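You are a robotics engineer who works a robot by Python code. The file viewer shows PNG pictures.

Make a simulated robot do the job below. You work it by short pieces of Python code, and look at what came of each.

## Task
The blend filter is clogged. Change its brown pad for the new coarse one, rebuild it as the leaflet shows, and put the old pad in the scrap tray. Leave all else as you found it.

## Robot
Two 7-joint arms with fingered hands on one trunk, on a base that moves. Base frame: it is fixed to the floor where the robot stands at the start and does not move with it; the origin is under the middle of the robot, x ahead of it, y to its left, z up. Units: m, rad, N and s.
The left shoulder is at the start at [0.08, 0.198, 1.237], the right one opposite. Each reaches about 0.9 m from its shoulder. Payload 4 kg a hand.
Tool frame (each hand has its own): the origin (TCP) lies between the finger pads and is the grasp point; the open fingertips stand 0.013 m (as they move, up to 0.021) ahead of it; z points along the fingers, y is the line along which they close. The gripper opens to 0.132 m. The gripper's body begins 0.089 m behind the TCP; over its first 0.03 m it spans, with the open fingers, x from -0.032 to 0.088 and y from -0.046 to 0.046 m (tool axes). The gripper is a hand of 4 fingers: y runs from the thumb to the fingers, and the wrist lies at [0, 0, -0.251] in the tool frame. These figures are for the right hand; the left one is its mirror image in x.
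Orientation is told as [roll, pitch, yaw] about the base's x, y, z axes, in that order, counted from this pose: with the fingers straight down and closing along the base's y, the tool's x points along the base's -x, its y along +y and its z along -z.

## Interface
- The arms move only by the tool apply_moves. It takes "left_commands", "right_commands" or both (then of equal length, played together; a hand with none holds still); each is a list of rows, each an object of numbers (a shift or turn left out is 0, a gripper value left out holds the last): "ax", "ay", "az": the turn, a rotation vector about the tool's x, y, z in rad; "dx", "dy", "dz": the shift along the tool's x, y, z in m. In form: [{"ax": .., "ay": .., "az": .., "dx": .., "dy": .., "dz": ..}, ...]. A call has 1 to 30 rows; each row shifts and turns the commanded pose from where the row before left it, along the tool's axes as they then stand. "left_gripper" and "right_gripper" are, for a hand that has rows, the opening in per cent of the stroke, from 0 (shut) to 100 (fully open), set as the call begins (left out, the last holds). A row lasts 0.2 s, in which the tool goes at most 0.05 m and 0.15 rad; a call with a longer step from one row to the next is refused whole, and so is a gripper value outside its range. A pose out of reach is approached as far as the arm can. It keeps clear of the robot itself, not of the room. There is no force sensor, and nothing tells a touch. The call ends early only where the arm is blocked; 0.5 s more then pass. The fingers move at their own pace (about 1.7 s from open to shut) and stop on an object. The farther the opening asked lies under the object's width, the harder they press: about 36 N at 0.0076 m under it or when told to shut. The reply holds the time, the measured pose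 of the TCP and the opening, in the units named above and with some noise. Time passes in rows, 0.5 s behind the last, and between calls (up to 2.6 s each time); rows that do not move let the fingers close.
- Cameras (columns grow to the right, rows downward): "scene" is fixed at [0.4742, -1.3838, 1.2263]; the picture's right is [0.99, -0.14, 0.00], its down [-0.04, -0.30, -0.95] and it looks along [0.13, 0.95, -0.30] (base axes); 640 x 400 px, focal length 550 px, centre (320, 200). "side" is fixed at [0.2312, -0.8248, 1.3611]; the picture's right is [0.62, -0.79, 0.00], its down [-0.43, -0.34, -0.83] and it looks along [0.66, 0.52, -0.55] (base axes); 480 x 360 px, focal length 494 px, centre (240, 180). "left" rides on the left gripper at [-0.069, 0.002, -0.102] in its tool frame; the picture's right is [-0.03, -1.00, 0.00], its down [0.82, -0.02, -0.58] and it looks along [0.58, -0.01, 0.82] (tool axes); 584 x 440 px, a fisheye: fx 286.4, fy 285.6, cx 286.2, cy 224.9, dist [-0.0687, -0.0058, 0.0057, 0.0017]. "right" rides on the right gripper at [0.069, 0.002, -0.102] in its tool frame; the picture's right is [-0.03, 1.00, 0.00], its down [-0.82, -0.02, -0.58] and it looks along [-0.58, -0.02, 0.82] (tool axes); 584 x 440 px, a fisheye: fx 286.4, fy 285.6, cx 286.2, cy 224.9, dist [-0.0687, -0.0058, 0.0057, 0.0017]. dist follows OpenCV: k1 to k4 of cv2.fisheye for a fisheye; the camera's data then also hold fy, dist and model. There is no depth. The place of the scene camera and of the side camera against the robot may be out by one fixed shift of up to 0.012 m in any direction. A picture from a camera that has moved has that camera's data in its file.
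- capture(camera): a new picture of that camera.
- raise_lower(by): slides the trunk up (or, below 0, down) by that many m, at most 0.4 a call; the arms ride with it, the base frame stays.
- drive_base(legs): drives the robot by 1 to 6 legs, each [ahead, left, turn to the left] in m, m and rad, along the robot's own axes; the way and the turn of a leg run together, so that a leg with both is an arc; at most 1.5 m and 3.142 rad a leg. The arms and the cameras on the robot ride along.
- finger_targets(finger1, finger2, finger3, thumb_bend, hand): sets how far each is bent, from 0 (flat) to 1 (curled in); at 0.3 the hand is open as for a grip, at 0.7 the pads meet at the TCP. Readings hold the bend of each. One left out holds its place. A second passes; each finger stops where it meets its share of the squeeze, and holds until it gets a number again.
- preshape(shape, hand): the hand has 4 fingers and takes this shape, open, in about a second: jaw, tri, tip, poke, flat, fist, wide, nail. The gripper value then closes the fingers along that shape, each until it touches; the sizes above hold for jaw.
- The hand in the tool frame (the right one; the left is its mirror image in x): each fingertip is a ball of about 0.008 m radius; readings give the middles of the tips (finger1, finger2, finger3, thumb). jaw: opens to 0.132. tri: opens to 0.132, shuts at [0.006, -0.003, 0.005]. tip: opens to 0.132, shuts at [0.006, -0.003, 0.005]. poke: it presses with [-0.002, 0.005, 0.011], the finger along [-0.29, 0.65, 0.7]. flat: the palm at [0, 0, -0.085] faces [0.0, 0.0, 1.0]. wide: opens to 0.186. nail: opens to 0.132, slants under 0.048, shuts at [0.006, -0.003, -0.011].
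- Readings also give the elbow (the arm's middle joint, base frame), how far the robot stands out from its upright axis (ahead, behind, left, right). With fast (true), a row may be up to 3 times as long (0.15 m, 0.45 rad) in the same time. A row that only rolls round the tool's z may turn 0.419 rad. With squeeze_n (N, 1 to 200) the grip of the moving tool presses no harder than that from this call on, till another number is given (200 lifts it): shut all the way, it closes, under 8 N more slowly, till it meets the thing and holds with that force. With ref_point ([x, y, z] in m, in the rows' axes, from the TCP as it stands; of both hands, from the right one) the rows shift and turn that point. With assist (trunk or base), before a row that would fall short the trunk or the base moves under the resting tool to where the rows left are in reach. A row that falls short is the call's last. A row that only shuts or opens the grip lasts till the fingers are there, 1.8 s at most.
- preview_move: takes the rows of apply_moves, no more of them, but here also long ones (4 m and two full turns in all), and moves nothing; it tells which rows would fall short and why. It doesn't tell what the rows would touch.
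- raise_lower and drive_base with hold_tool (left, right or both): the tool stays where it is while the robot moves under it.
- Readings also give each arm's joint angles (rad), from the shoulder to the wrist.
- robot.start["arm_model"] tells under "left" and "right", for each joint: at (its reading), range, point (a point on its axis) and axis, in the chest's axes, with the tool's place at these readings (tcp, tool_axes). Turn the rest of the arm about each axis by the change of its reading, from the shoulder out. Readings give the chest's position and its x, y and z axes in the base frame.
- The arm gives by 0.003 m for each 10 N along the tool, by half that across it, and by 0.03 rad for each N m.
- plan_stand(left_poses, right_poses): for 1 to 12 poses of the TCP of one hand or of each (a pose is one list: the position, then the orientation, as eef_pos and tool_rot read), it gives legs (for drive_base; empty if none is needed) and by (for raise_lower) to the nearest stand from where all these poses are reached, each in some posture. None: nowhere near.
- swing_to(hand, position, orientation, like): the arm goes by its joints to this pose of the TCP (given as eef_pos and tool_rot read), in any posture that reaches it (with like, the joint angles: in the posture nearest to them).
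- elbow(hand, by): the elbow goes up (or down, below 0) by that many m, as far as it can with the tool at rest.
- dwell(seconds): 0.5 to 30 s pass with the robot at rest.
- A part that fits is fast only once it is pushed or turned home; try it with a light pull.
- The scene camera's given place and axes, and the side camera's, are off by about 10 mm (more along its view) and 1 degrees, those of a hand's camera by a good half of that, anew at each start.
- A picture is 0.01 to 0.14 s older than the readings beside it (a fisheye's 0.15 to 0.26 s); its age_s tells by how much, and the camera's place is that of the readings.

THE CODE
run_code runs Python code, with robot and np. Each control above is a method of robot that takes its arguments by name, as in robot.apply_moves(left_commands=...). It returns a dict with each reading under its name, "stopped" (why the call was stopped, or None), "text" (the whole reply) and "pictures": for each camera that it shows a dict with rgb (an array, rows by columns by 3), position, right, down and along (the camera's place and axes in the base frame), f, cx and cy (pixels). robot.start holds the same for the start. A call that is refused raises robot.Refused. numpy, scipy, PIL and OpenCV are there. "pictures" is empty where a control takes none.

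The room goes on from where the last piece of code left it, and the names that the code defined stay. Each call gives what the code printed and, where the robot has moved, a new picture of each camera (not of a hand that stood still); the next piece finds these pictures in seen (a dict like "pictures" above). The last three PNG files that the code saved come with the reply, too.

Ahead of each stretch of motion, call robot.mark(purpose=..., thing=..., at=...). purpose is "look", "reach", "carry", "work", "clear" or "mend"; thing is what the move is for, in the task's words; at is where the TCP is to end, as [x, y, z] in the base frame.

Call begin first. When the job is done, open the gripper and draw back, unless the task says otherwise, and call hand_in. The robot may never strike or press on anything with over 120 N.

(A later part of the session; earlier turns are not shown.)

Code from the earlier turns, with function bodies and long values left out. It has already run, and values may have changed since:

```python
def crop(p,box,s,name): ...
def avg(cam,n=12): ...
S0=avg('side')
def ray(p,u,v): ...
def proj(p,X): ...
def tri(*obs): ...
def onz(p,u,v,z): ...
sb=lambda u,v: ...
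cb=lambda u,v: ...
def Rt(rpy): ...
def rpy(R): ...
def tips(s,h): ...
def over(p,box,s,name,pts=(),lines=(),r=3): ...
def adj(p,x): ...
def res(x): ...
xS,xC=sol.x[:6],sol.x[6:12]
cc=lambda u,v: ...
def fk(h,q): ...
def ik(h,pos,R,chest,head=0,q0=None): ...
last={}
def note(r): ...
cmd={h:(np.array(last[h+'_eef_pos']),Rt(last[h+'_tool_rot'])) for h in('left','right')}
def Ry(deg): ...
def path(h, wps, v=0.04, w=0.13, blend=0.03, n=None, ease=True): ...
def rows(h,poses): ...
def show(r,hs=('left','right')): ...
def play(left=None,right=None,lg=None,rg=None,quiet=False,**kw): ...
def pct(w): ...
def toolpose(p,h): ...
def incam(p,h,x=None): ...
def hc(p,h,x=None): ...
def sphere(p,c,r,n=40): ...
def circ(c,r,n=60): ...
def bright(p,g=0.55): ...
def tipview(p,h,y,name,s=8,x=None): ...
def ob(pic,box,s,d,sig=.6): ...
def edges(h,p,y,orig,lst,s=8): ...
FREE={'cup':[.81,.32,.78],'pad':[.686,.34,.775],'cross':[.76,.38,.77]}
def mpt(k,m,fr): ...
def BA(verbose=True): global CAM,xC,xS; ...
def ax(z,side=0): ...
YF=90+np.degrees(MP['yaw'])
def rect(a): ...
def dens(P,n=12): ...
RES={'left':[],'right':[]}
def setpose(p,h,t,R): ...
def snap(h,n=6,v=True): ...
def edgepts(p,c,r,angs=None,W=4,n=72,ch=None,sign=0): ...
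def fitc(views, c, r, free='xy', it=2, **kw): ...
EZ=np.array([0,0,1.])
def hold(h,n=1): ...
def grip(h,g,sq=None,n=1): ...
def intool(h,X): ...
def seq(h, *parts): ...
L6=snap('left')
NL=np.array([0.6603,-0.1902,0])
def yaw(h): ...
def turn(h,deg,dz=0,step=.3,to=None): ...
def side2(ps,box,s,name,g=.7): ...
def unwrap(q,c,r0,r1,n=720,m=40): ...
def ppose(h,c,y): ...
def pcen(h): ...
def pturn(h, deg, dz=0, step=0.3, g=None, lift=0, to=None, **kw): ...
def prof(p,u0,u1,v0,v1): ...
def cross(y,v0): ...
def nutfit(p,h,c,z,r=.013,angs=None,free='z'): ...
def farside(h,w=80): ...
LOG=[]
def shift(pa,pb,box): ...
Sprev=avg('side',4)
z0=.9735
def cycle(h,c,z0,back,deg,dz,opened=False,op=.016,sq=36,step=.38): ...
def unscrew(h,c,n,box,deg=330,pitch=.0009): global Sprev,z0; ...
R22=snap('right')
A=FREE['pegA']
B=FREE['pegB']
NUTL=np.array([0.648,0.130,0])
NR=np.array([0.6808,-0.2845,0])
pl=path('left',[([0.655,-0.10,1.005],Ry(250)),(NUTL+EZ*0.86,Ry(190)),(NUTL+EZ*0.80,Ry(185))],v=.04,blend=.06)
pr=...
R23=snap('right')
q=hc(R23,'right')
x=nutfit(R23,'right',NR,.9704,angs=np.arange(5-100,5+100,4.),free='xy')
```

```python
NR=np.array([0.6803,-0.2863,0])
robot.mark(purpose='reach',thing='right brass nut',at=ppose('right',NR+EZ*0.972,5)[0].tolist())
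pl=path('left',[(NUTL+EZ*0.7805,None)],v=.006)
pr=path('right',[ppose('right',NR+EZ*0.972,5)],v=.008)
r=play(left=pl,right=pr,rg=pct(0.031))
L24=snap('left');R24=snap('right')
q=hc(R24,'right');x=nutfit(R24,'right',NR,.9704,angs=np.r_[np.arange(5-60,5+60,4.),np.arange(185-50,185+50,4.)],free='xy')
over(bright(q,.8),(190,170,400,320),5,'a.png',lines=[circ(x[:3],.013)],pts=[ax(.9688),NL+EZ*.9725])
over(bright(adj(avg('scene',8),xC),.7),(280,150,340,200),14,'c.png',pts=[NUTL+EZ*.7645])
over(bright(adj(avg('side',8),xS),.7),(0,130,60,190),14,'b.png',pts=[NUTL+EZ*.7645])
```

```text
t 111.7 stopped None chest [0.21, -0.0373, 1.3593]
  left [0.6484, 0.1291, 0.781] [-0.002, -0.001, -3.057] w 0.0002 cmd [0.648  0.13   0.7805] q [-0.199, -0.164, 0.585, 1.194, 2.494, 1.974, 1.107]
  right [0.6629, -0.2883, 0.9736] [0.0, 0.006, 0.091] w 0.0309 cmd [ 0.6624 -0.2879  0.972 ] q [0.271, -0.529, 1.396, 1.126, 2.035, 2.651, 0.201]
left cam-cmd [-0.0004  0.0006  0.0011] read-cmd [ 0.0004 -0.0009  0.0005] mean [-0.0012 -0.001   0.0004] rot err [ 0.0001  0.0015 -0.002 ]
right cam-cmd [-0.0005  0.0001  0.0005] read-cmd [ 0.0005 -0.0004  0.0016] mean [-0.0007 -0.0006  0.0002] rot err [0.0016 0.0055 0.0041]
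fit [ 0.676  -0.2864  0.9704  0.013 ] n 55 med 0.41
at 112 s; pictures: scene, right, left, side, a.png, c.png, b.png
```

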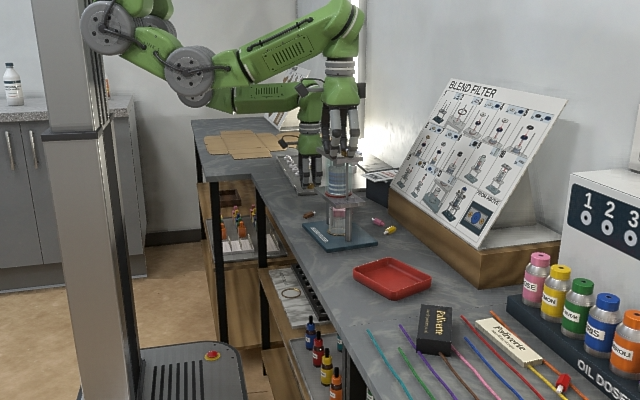

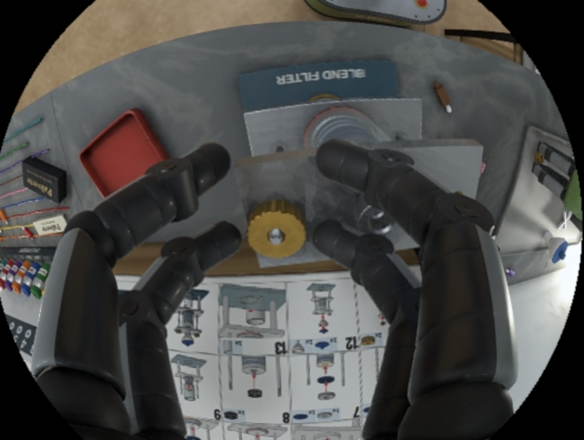

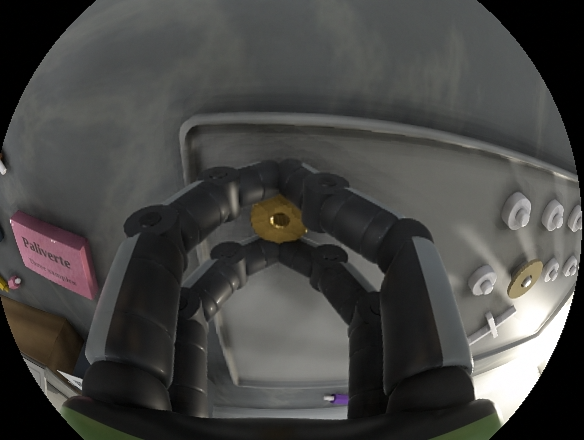

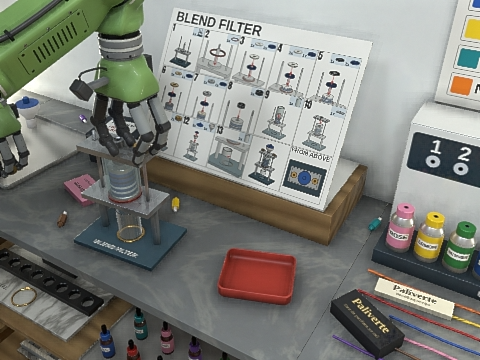

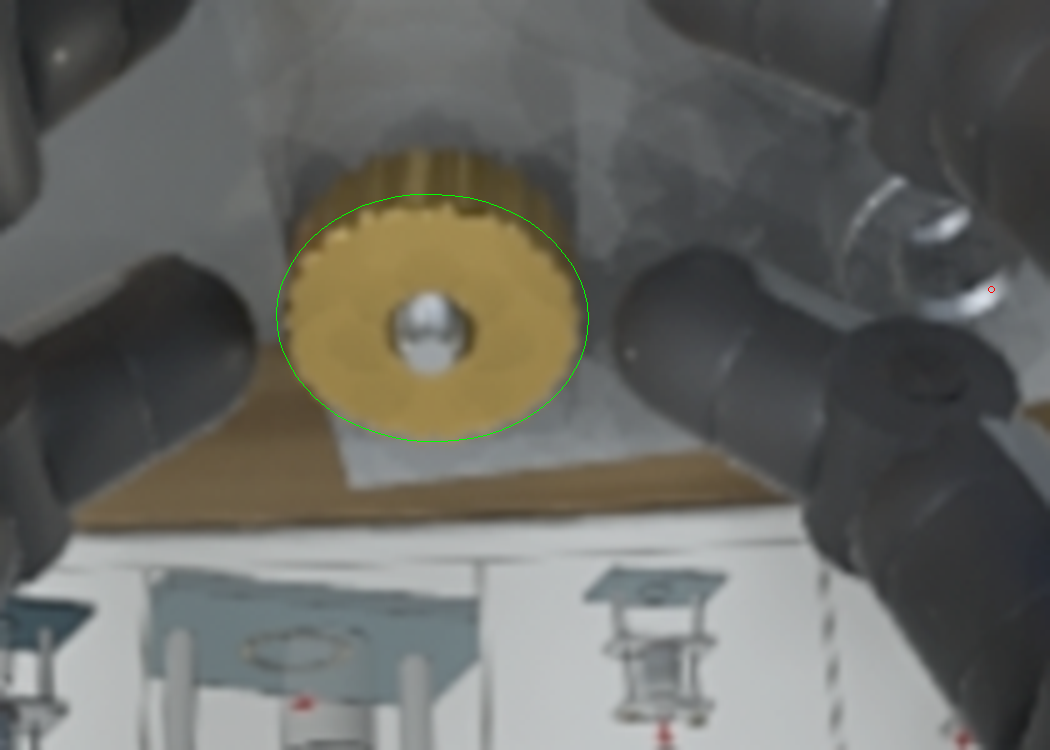

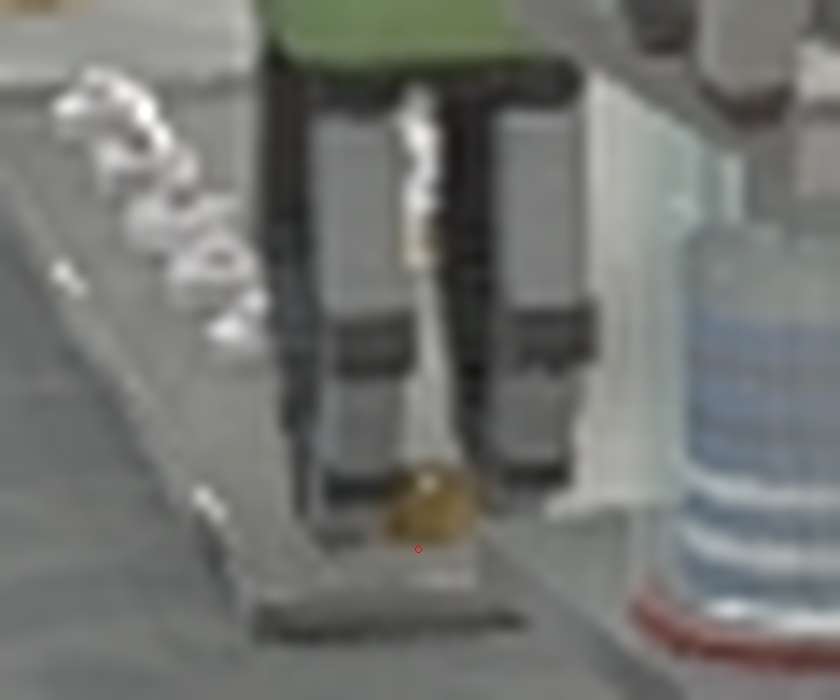

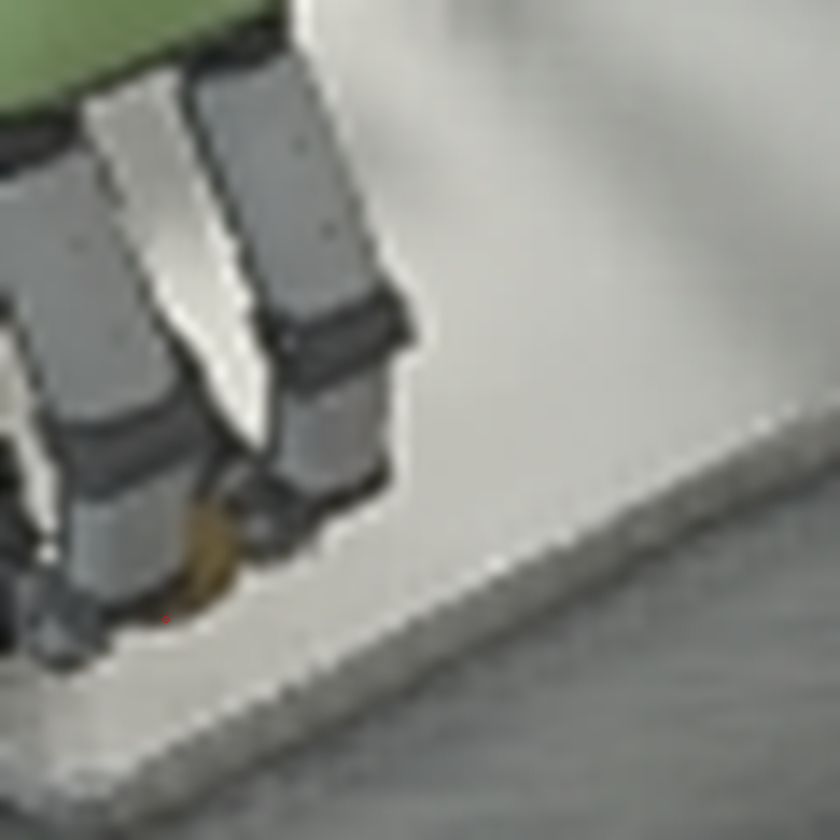

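```python
R25=snap('right');L25=snap('left')
side2([R24,R25],(230,180,330,280),7,'a.png',.8)
q=hc(R25,'right');x=nutfit(R25,'right',NR,.9704,angs=np.r_[np.arange(5-100,5+100,4.)],free='xyz')
x=nutfit(R23,'right',NR,.9704,angs=np.r_[np.arange(5-100,5+100,4.)],free='xyz')
tipview(R25,'right',.0235,'b.png')
Cn=adj(avg('scene',8),xC);trr=cmd['right'][0]+np.array(last['right_fingertips'])@cmd['right'][1].T;tll=cmd['left'][0]+np.array(last['left_fingertips'])@cmd['left'][1].T
over(bright(Cn,.7),(290,130,370,200),13,'c.png',lines=[sphere(Cn,c,.008) for c in list(trr)+list(tll)])
```

```text
right cam-cmd [-0.0005  0.0001  0.0005] read-cmd [ 0.0005 -0.0004  0.0016] mean [-0.0005 -0.0005  0.0001] rot err [0.0016 0.0055 0.0041]
left cam-cmd [-0.0004  0.0006  0.0011] read-cmd [ 0.0004 -0.0009  0.0005] mean [-0.001  -0.0009  0.0004] rot err [ 0.0001  0.0015 -0.002 ]
fit [ 0.6816 -0.2863  0.9639  0.013 ] n 50 med 0.09
fit [ 0.6808 -0.2863  0.9697  0.013 ] n 50 med 0.08
right [0.018  0.0235 0.005 ] 306 130
right [ 0.018  -0.0235  0.005 ] 181 134
right [-0.018   0.0235  0.005 ] 300 207
right [-0.018  -0.0235  0.005 ] 193 208
at 112 s; pictures: a.png, b.png, c.png
```

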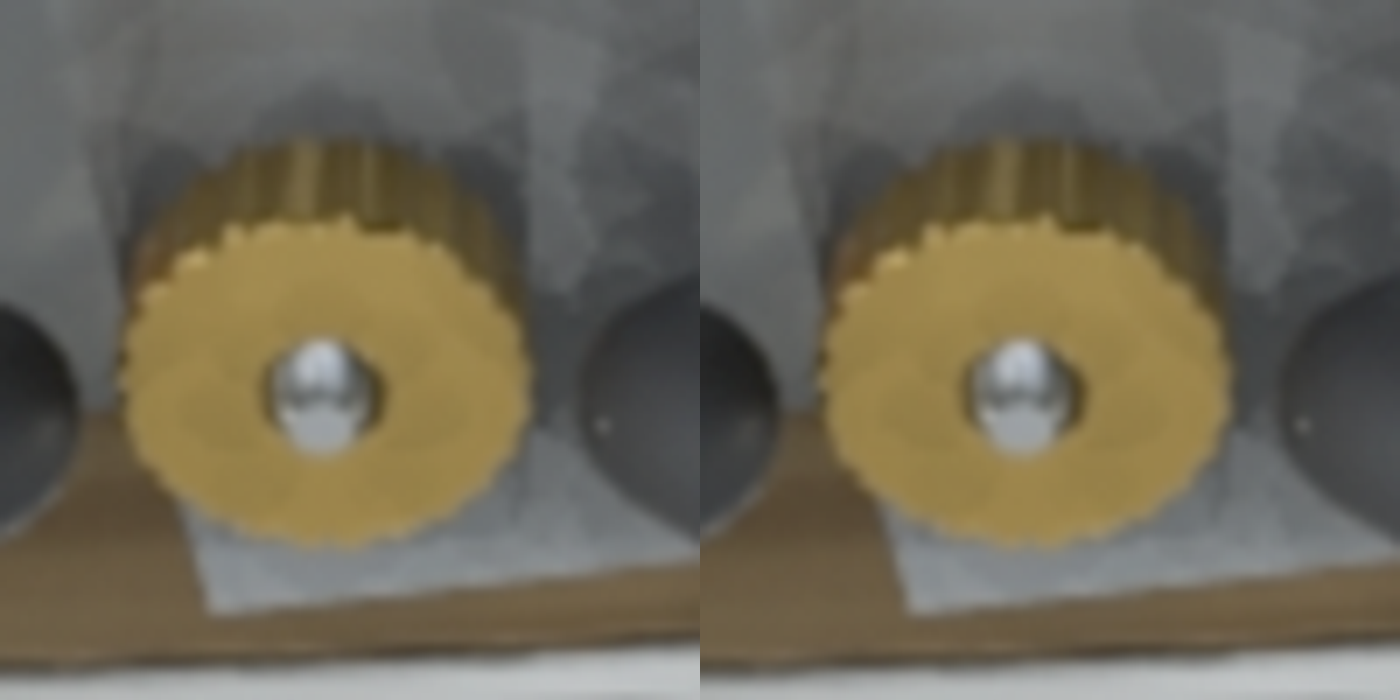

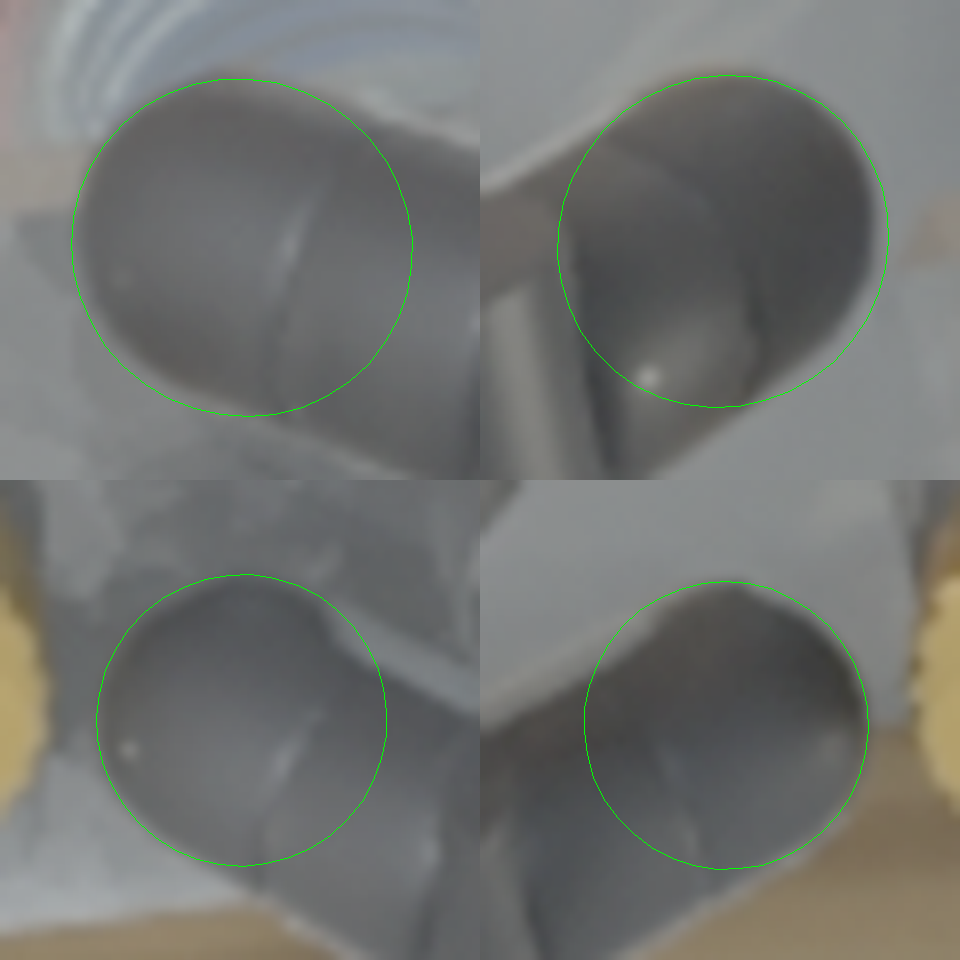

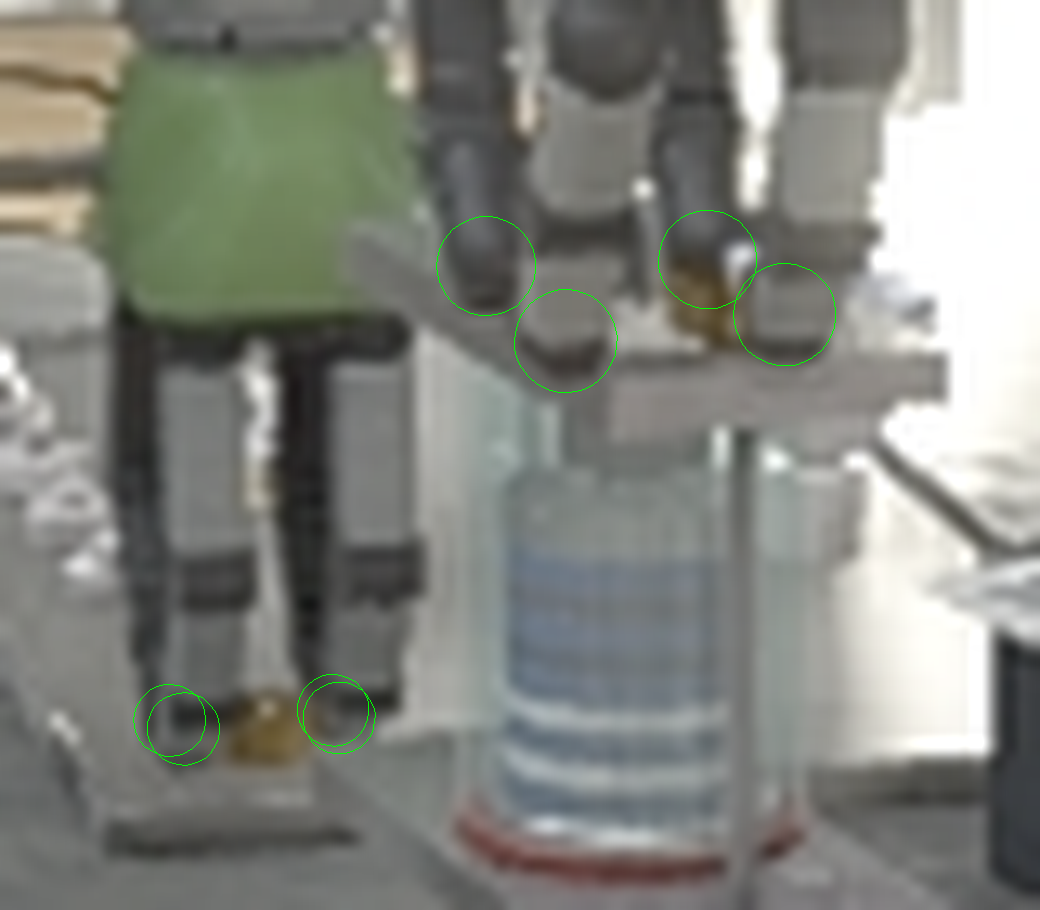

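```python
r=note(robot.dwell(seconds=0.5));show(r)
R25=snap('right');L25=snap('left')
side2([R24,R25],(230,180,330,280),7,'a.png',.8)
x=nutfit(R25,'right',NR,.9704,angs=np.r_[np.arange(5-100,5+100,4.)],free='xyz')
x=nutfit(R25,'right',NR,.9704,angs=np.r_[np.arange(5-100,5+100,4.)],free='xy')
Cn=adj(avg('scene',8),xC)
over(bright(Cn,.7),(290,130,370,200),13,'c.png',lines=[sphere(Cn,c,.008) for c in list(trr)+list(tll)],pts=[NUTL+EZ*.7645])
```

```text
t 112.2 stopped None chest [0.2099, -0.0372, 1.3594]
  left [0.6482, 0.1292, 0.7812] [-0.002, -0.001, -3.057] w 0.0002 cmd [0.648  0.13   0.7805] q [-0.199, -0.164, 0.585, 1.194, 2.494, 1.974, 1.107]
  right [0.6628, -0.2883, 0.9736] [0.0, 0.004, 0.091] w 0.0309 cmd [ 0.6624 -0.2879  0.972 ] q [0.271, -0.531, 1.395, 1.129, 2.035, 2.651, 0.202]
right cam-cmd [-0.0007  0.0002  0.0004] read-cmd [ 0.0004 -0.0004  0.0016] mean [-0.0005 -0.0004  0.0002] rot err [0.0015 0.004  0.0042]
left cam-cmd [-0.0006  0.0007  0.0013] read-cmd [ 0.0002 -0.0008  0.0007] mean [-0.0008 -0.0008  0.0005] rot err [-0.      0.0013 -0.002 ]
fit [ 0.6811 -0.2863  0.9686  0.013 ] n 50 med 0.07
fit [ 0.6793 -0.2863  0.9704  0.013 ] n 50 med 0.12
at 112 s; pictures: scene, side, a.png, c.png
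```

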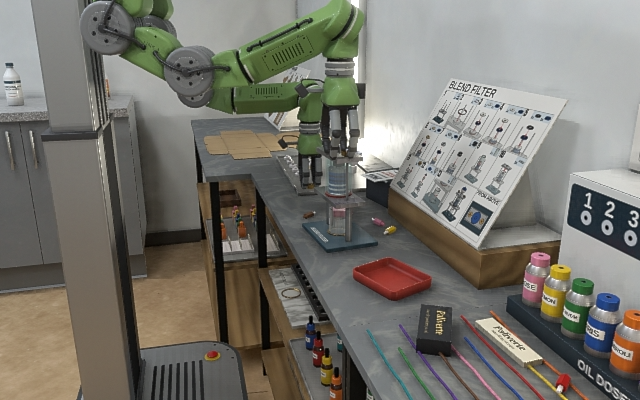

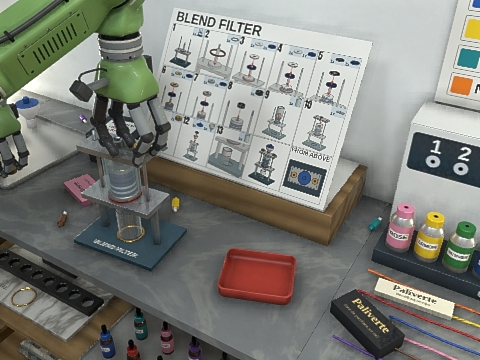

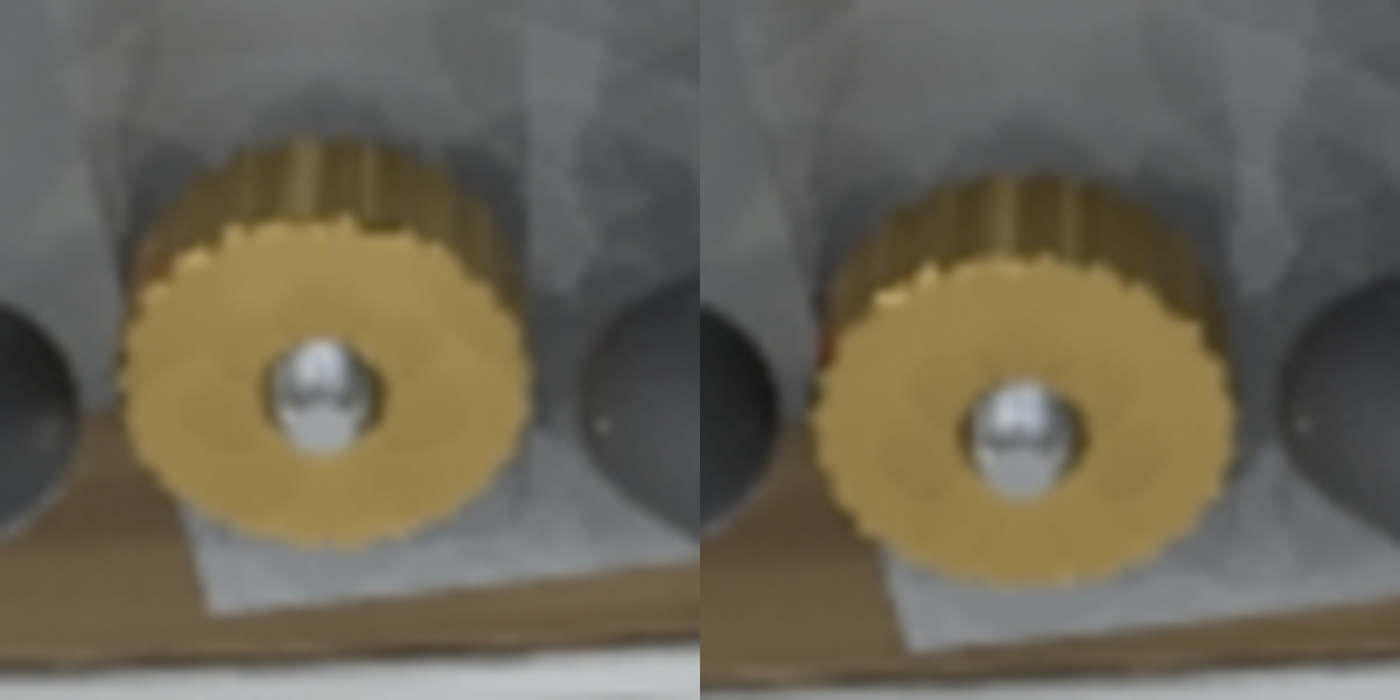

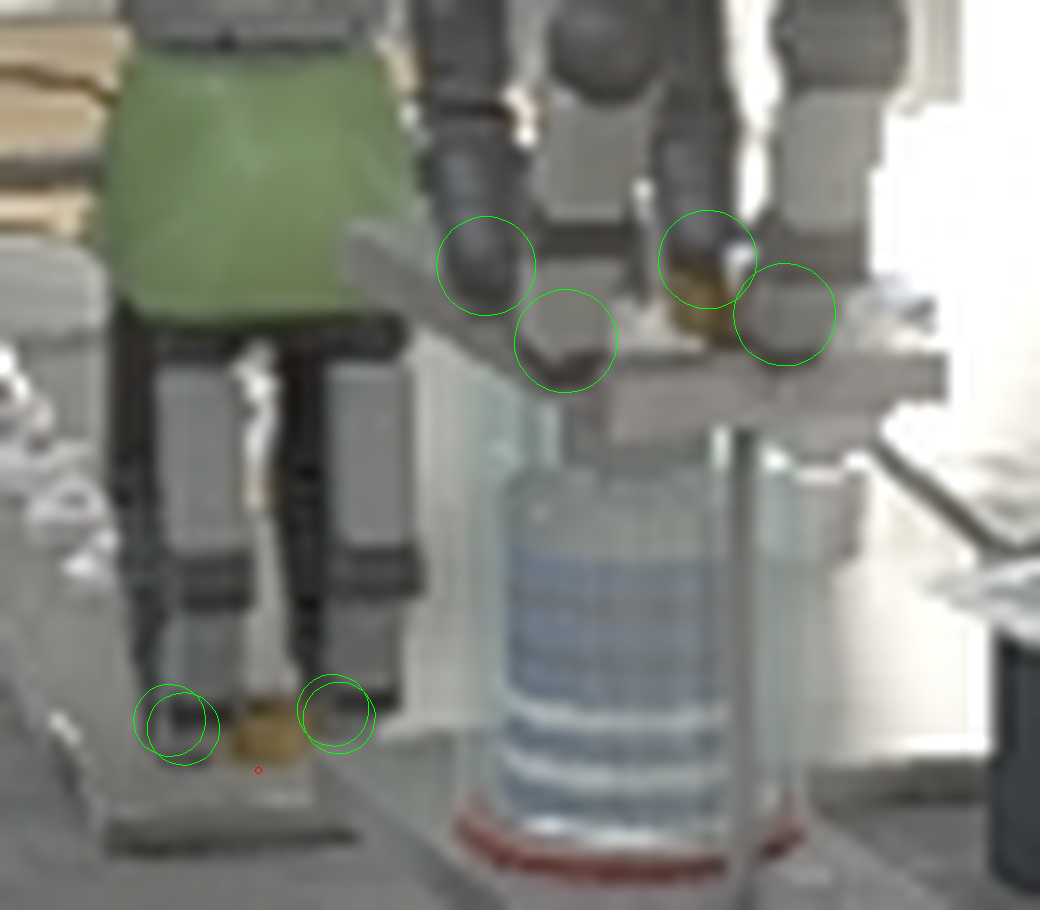

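```python
NR=np.array([0.6809,-0.2863,0])
r=play(left=path('left',[(NUTL+EZ*0.7783,None)],v=.002,ease=False),right=path('right',[ppose('right',NR+EZ*0.9703,5)],v=.002,ease=False),quiet=True)
robot.mark(purpose='work',thing='right brass nut',at=ppose('right',NR+EZ*0.9703,5)[0].tolist())
r=play(left=hold('left',1),right=hold('right',1),lg=pct(.018),rg=0,squeeze_n=36);print(r['right_fingertips'])
r=note(robot.dwell(seconds=0.5))
R26=snap('right');L26=snap('left')
xl=nutfit(L26,'left',NUTL,.776,angs=farside('left',100),free='xyz')
side2([L25,L26],(235,170,325,260),7,'a.png',.8);side2([R25,R26],(230,180,330,280),7,'b.png',.8)
```

```text
t 118.0 stopped None chest [0.2099, -0.0373, 1.3594]
  left [0.6484, 0.1295, 0.7795] [-0.002, -0.001, -3.057] w 0.0165 cmd [0.648  0.13   0.7783] q [-0.199, -0.162, 0.581, 1.192, 2.498, 1.969, 1.11]
  right [0.6632, -0.2864, 0.9706] [0.0, 0.004, 0.091] w 0.0057 cmd [ 0.663  -0.2879  0.9703] q [0.271, -0.525, 1.382, 1.133, 2.04, 2.644, 0.208]
[[0.0178, 0.0046, 0.0036], [-0.0176, 0.0167, 0.0042], [-0.0187, -0.0166, 0.0029], [0.0179, -0.0028, 0.0033]]
right cam-cmd [0.0006 0.0002 0.0005] read-cmd [0.0002 0.0015 0.0003] mean [-0.0005 -0.0002  0.0002] rot err [0.0013 0.0034 0.0038]
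left cam-cmd [-0.0004 -0.0003  0.0028] read-cmd [ 0.0004 -0.0005  0.0012] mean [-0.0007 -0.0006  0.0007] rot err [ 0.0003  0.0014 -0.0029]
Traceback (most recent call last):
  File "code50", line 8, in <module>
    xl=nutfit(L26,'left',NUTL,.776,angs=farside('left',100),free='xyz')
  File "code41", line 3, in nutfit
    q=hc(p,h);return fitc([(q,angs)],c+EZ*z,r,free,ch=[1,0,-1],sign=-1)
                     ~~~~^^^^^^^^^^^^^^^^^^^^^^^^^^^^^^^^^^^^^^^^^^^^^^
  File "code17", line 26, in fitc
    s=least_squares(f,x[idx],loss='cauchy',f_scale=.25,x_scale=.001);x[idx]=s.x
  File "code17", line 25, in f
    z=x.copy();z[idx]=y;P=O+D*((z[2]-O[:,2])/D[:,2])[:,None];return (np.linalg.norm(P[:,:2]-z[:2],axis=1)-z[3])*1000
                                     ~^^^^^
IndexError: too many indices for array: array is 1-dimensional, but 2 were indexed
at 119 s; pictures: scene, right, left, side
```

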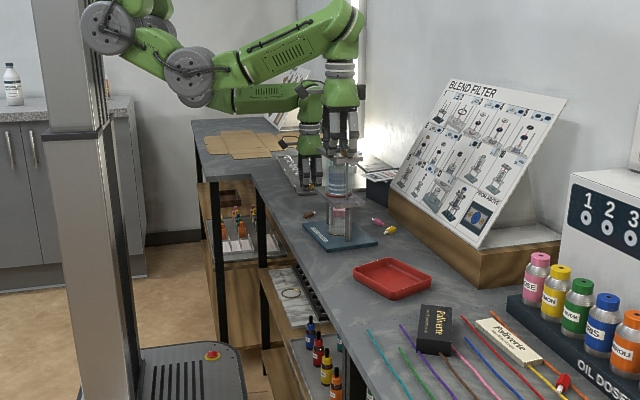

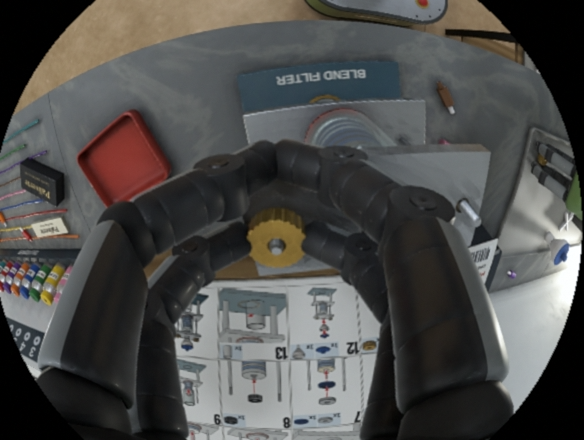

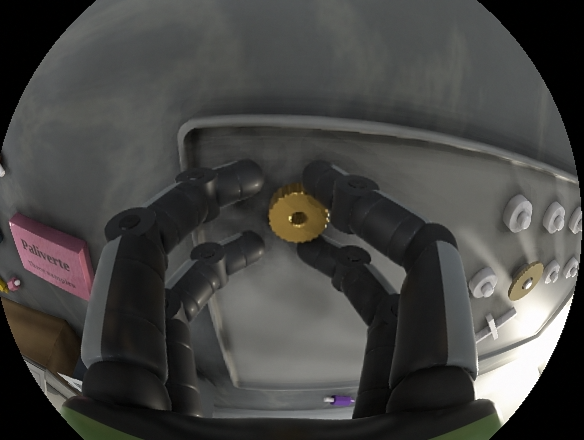

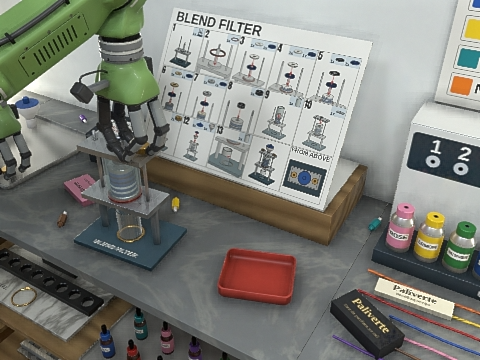

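```python
print(last['left_fingertips'])
q=hc(L26,'left');c0=onz(q,298,217,.776);xl=fitc([(q,np.arange(-100,130,4.))],c0,.013,'xyz',ch=[1,0,-1],sign=-1);print(intool('left',xl))
over(bright(q,.6),(220,150,380,280),8,'a.png',lines=[circ(xl[:3],.013),circ(xl[:3]-EZ*.011,.013)])
over(bright(adj(avg('scene',8),xC),.7),(290,165,330,200),20,'c.png')
```

```text
[[-0.0187, 0.0151, 0.0042], [0.0183, 0.0149, 0.0054], [0.0183, -0.0164, 0.0055], [-0.0184, -0.0159, 0.0047]]
fit [0.6472 0.1374 0.7761 0.013 ] n 58 med 0.11
[-0.0002 -0.0075  0.0022]
at 119 s; pictures: a.png, c.png
```

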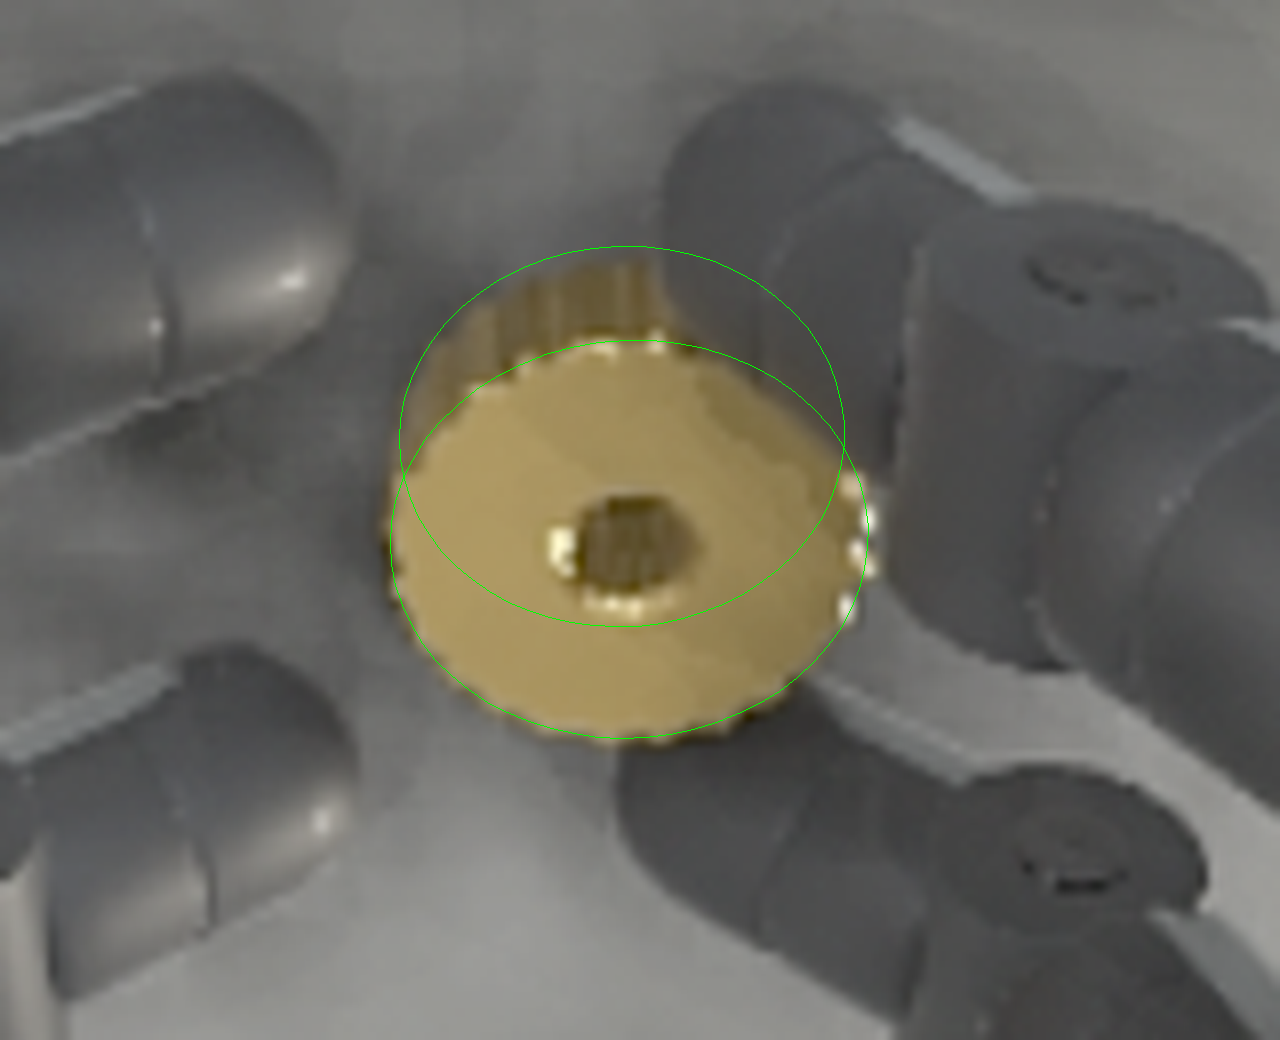

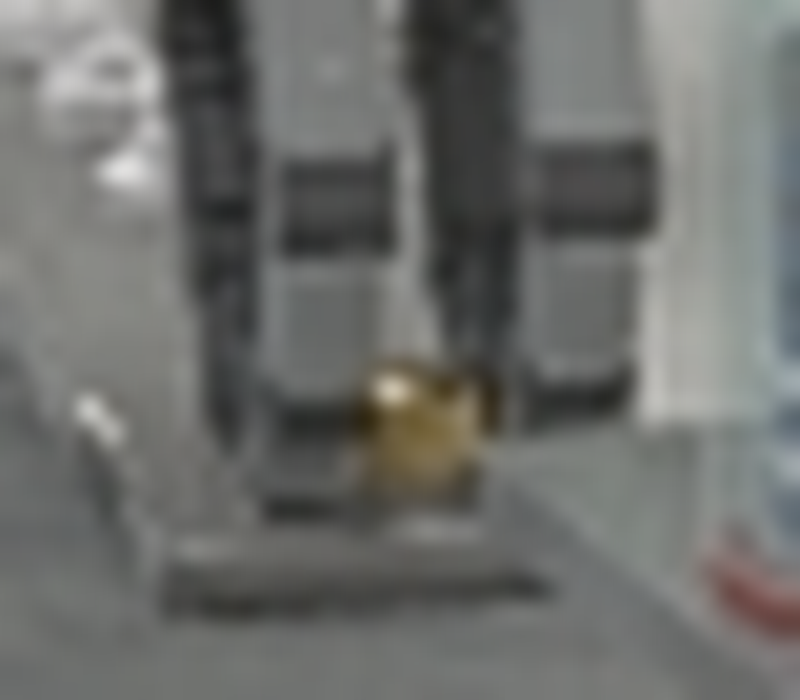

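```python
robot.mark(purpose='clear',thing='left brass nut',at=(NUTL+EZ*0.7783).tolist())
r=play(left=hold('left',1),lg=pct(.045),quiet=True)
robot.mark(purpose='work',thing='right brass nut',at=ppose('right',NR+EZ*0.9708,162.5)[0].tolist())
r=pturn('right',157.5,0.0005,step=.148);print(r['right_fingertips'])
R27=snap('right');L27=snap('left')
side2([L26,L27],(220,150,380,280),4,'a.png',.8);side2([R26,R27],(230,190,330,290),7,'b.png',.8)
```

```text
t 124.2 stopped None chest [0.2106, -0.0378, 1.3535]
  right [0.6984, -0.2907, 0.9724] [-0.005, 0.001, 2.838] w 0.0057 cmd [ 0.6981 -0.2917  0.9708] q [0.265, -0.449, 1.546, 0.803, 2.208, 2.436, -2.37]
[[0.0184, 0.0063, 0.0044], [-0.0176, 0.0167, 0.0042], [-0.0187, -0.0166, 0.0029], [0.0179, -0.0028, 0.0033]]
right cam-cmd [-0.0001  0.0006 -0.0006] read-cmd [0.0003 0.001  0.0016] mean [-0.0004  0.      0.0004] rot err [ 0.0024 -0.0023  0.0028]
left cam-cmd [-0.0005 -0.0002  0.0025] read-cmd [ 0.0004 -0.0003  0.0008] mean [-0.0005 -0.0006  0.0009] rot err [ 0.0003  0.0015 -0.0029]
at 124 s; pictures: scene, right, left, side, a.png, b.png
```

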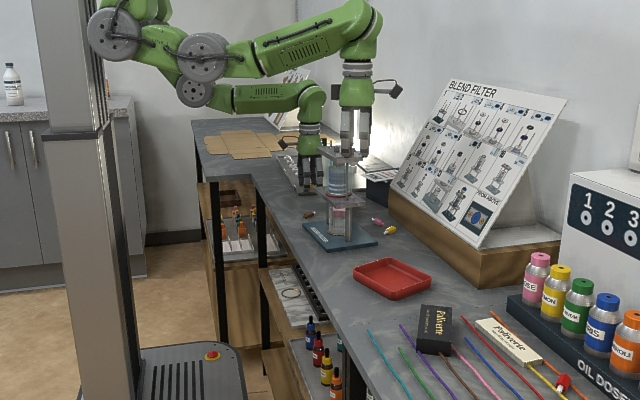

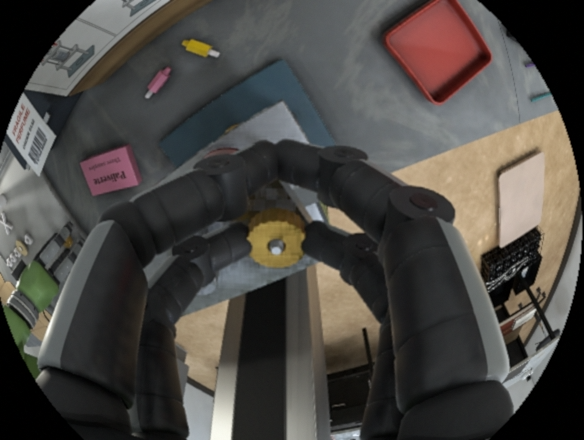

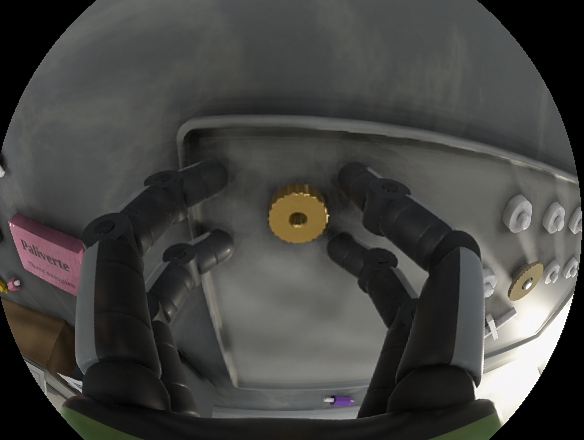

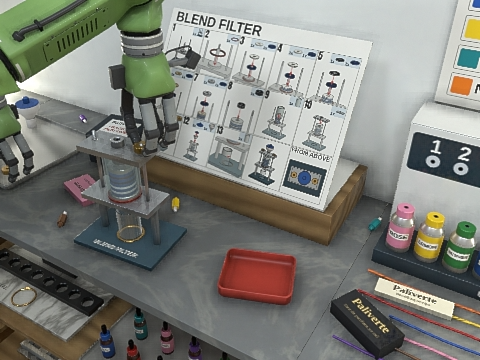

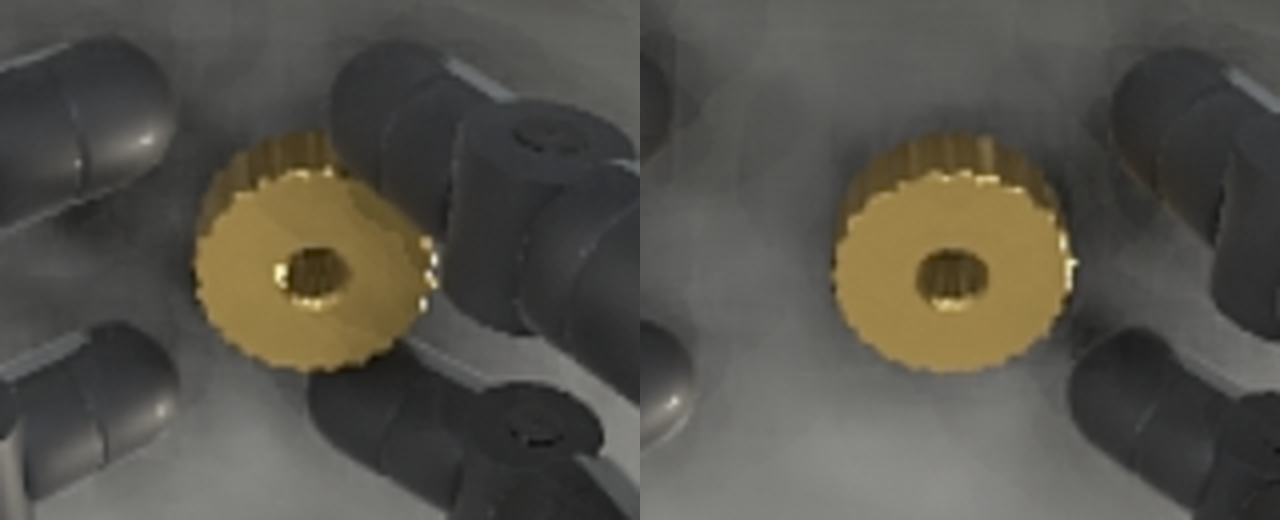

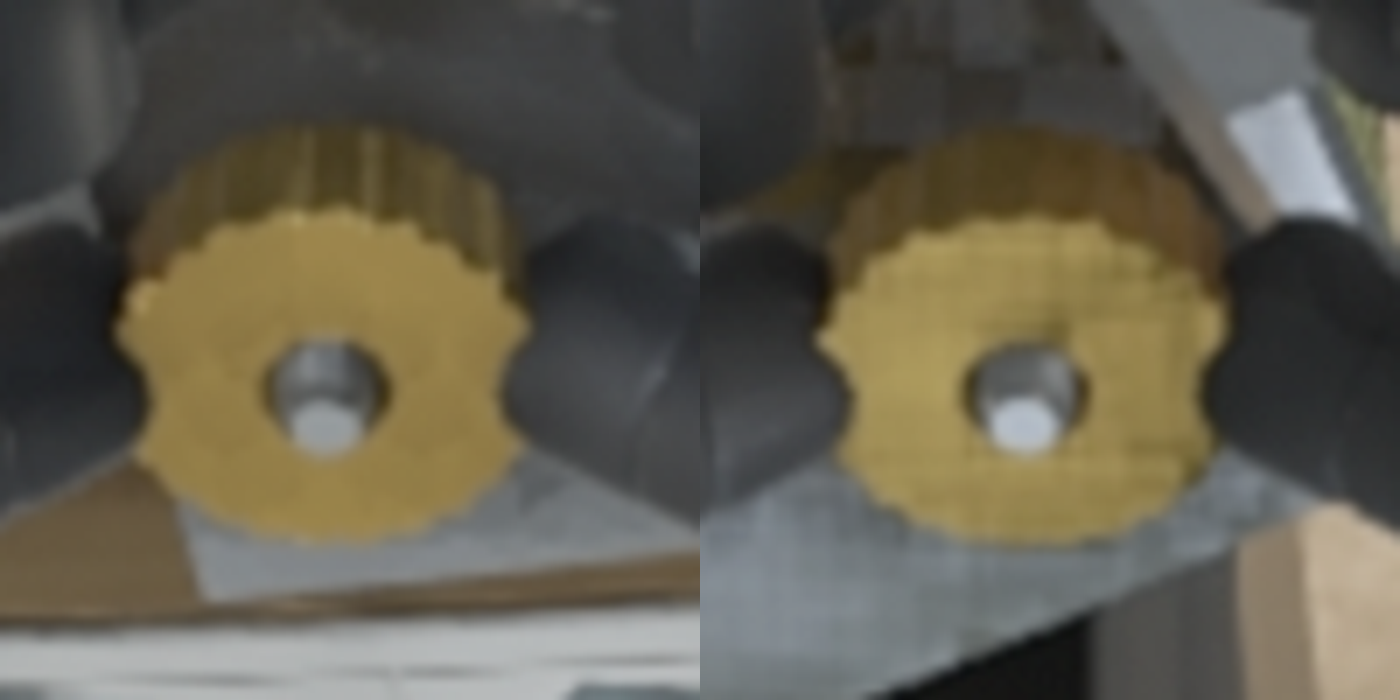

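```python
NUTL=np.array([0.6472,0.1374,0]);ZNL=0.7761
robot.mark(purpose='work',thing='right brass nut',at=(NR+EZ*0.972).tolist())
r=play(right=hold('right',1),rg=pct(0.032),quiet=True)
pr=path('right',[(NR+EZ*.9735,Ry(162.5-25))],v=.008,w=.145,ease=False)
pl=path('left',[(cmd['left'][0]+EZ*.06,Ry(180)),([0.652,-0.02,1.0],Ry(YF))],v=.04,w=.14,blend=.04)
n=len(pr);r=play(right=pr,left=pl[:n],quiet=True)
pr=turn('right',-145-137.5,to=NR+EZ*.9712,step=.41)
r=play(right=pr,left=pl[n:],rg=pct(0.016),lg=pct(.08))
a=snap('right',4);
r=play(right=hold('right',1)+turn('right',335,.001,step=.36),rg=0,squeeze_n=36);print(r['right_fingertips'])
b=snap('right',4);LOG.append((a,b));Sprev=avg('side',4);Lprev=snap('left')
side2([a,b],(230,160,330,260),7,'a.png',.7)
```

```text
t 129.8 stopped None chest [0.2109, -0.0371, 1.3606]
  left [0.6517, -0.0226, 1.0004] [0.002, 0.003, 1.785] w 0.079 cmd [ 0.652 -0.02   1.   ] q [-0.555, -0.199, 1.33, 0.876, 2.012, 2.681, -0.461]
  right [0.6802, -0.2867, 0.9721] [0.0, 0.005, -2.536] w 0.0154 cmd [ 0.6809 -0.2863  0.9712] q [0.26, -0.333, 1.127, 1.278, 1.829, 2.882, 2.628]
right cam-cmd [-0.0012  0.0008  0.0001] read-cmd [-0.0007 -0.0004  0.0009] mean [-0.0004  0.0002  0.0005] rot err [ 0.0019 -0.0041 -0.0051]
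t 134.2 stopped None chest [0.2096, -0.0377, 1.3571]
  right [0.68, -0.2867, 0.9738] [0.001, 0.0, -2.969] w 0.0 cmd [ 0.6809 -0.2863  0.9722] q [0.258, -0.581, 1.682, 0.759, 2.257, 2.361, -2.786]
[[0.0177, 0.0069, 0.005], [-0.0179, 0.0044, 0.0027], [-0.0177, -0.0042, 0.0046], [0.0195, -0.0021, 0.0033]]
right cam-cmd [-0.0012  0.0003  0.0014] read-cmd [-0.0009 -0.0004  0.0016] mean [-0.0004  0.0002  0.0009] rot err [-0.0006 -0.0005 -0.0027]
left cam-cmd [-0.0008 -0.0001  0.0014] read-cmd [-0.0008 -0.0026  0.0006] mean [-0.0004 -0.0006  0.001 ] rot err [-0.0025  0.0021 -0.0047]
at 134 s; pictures: scene, right, left, side, a.png
```

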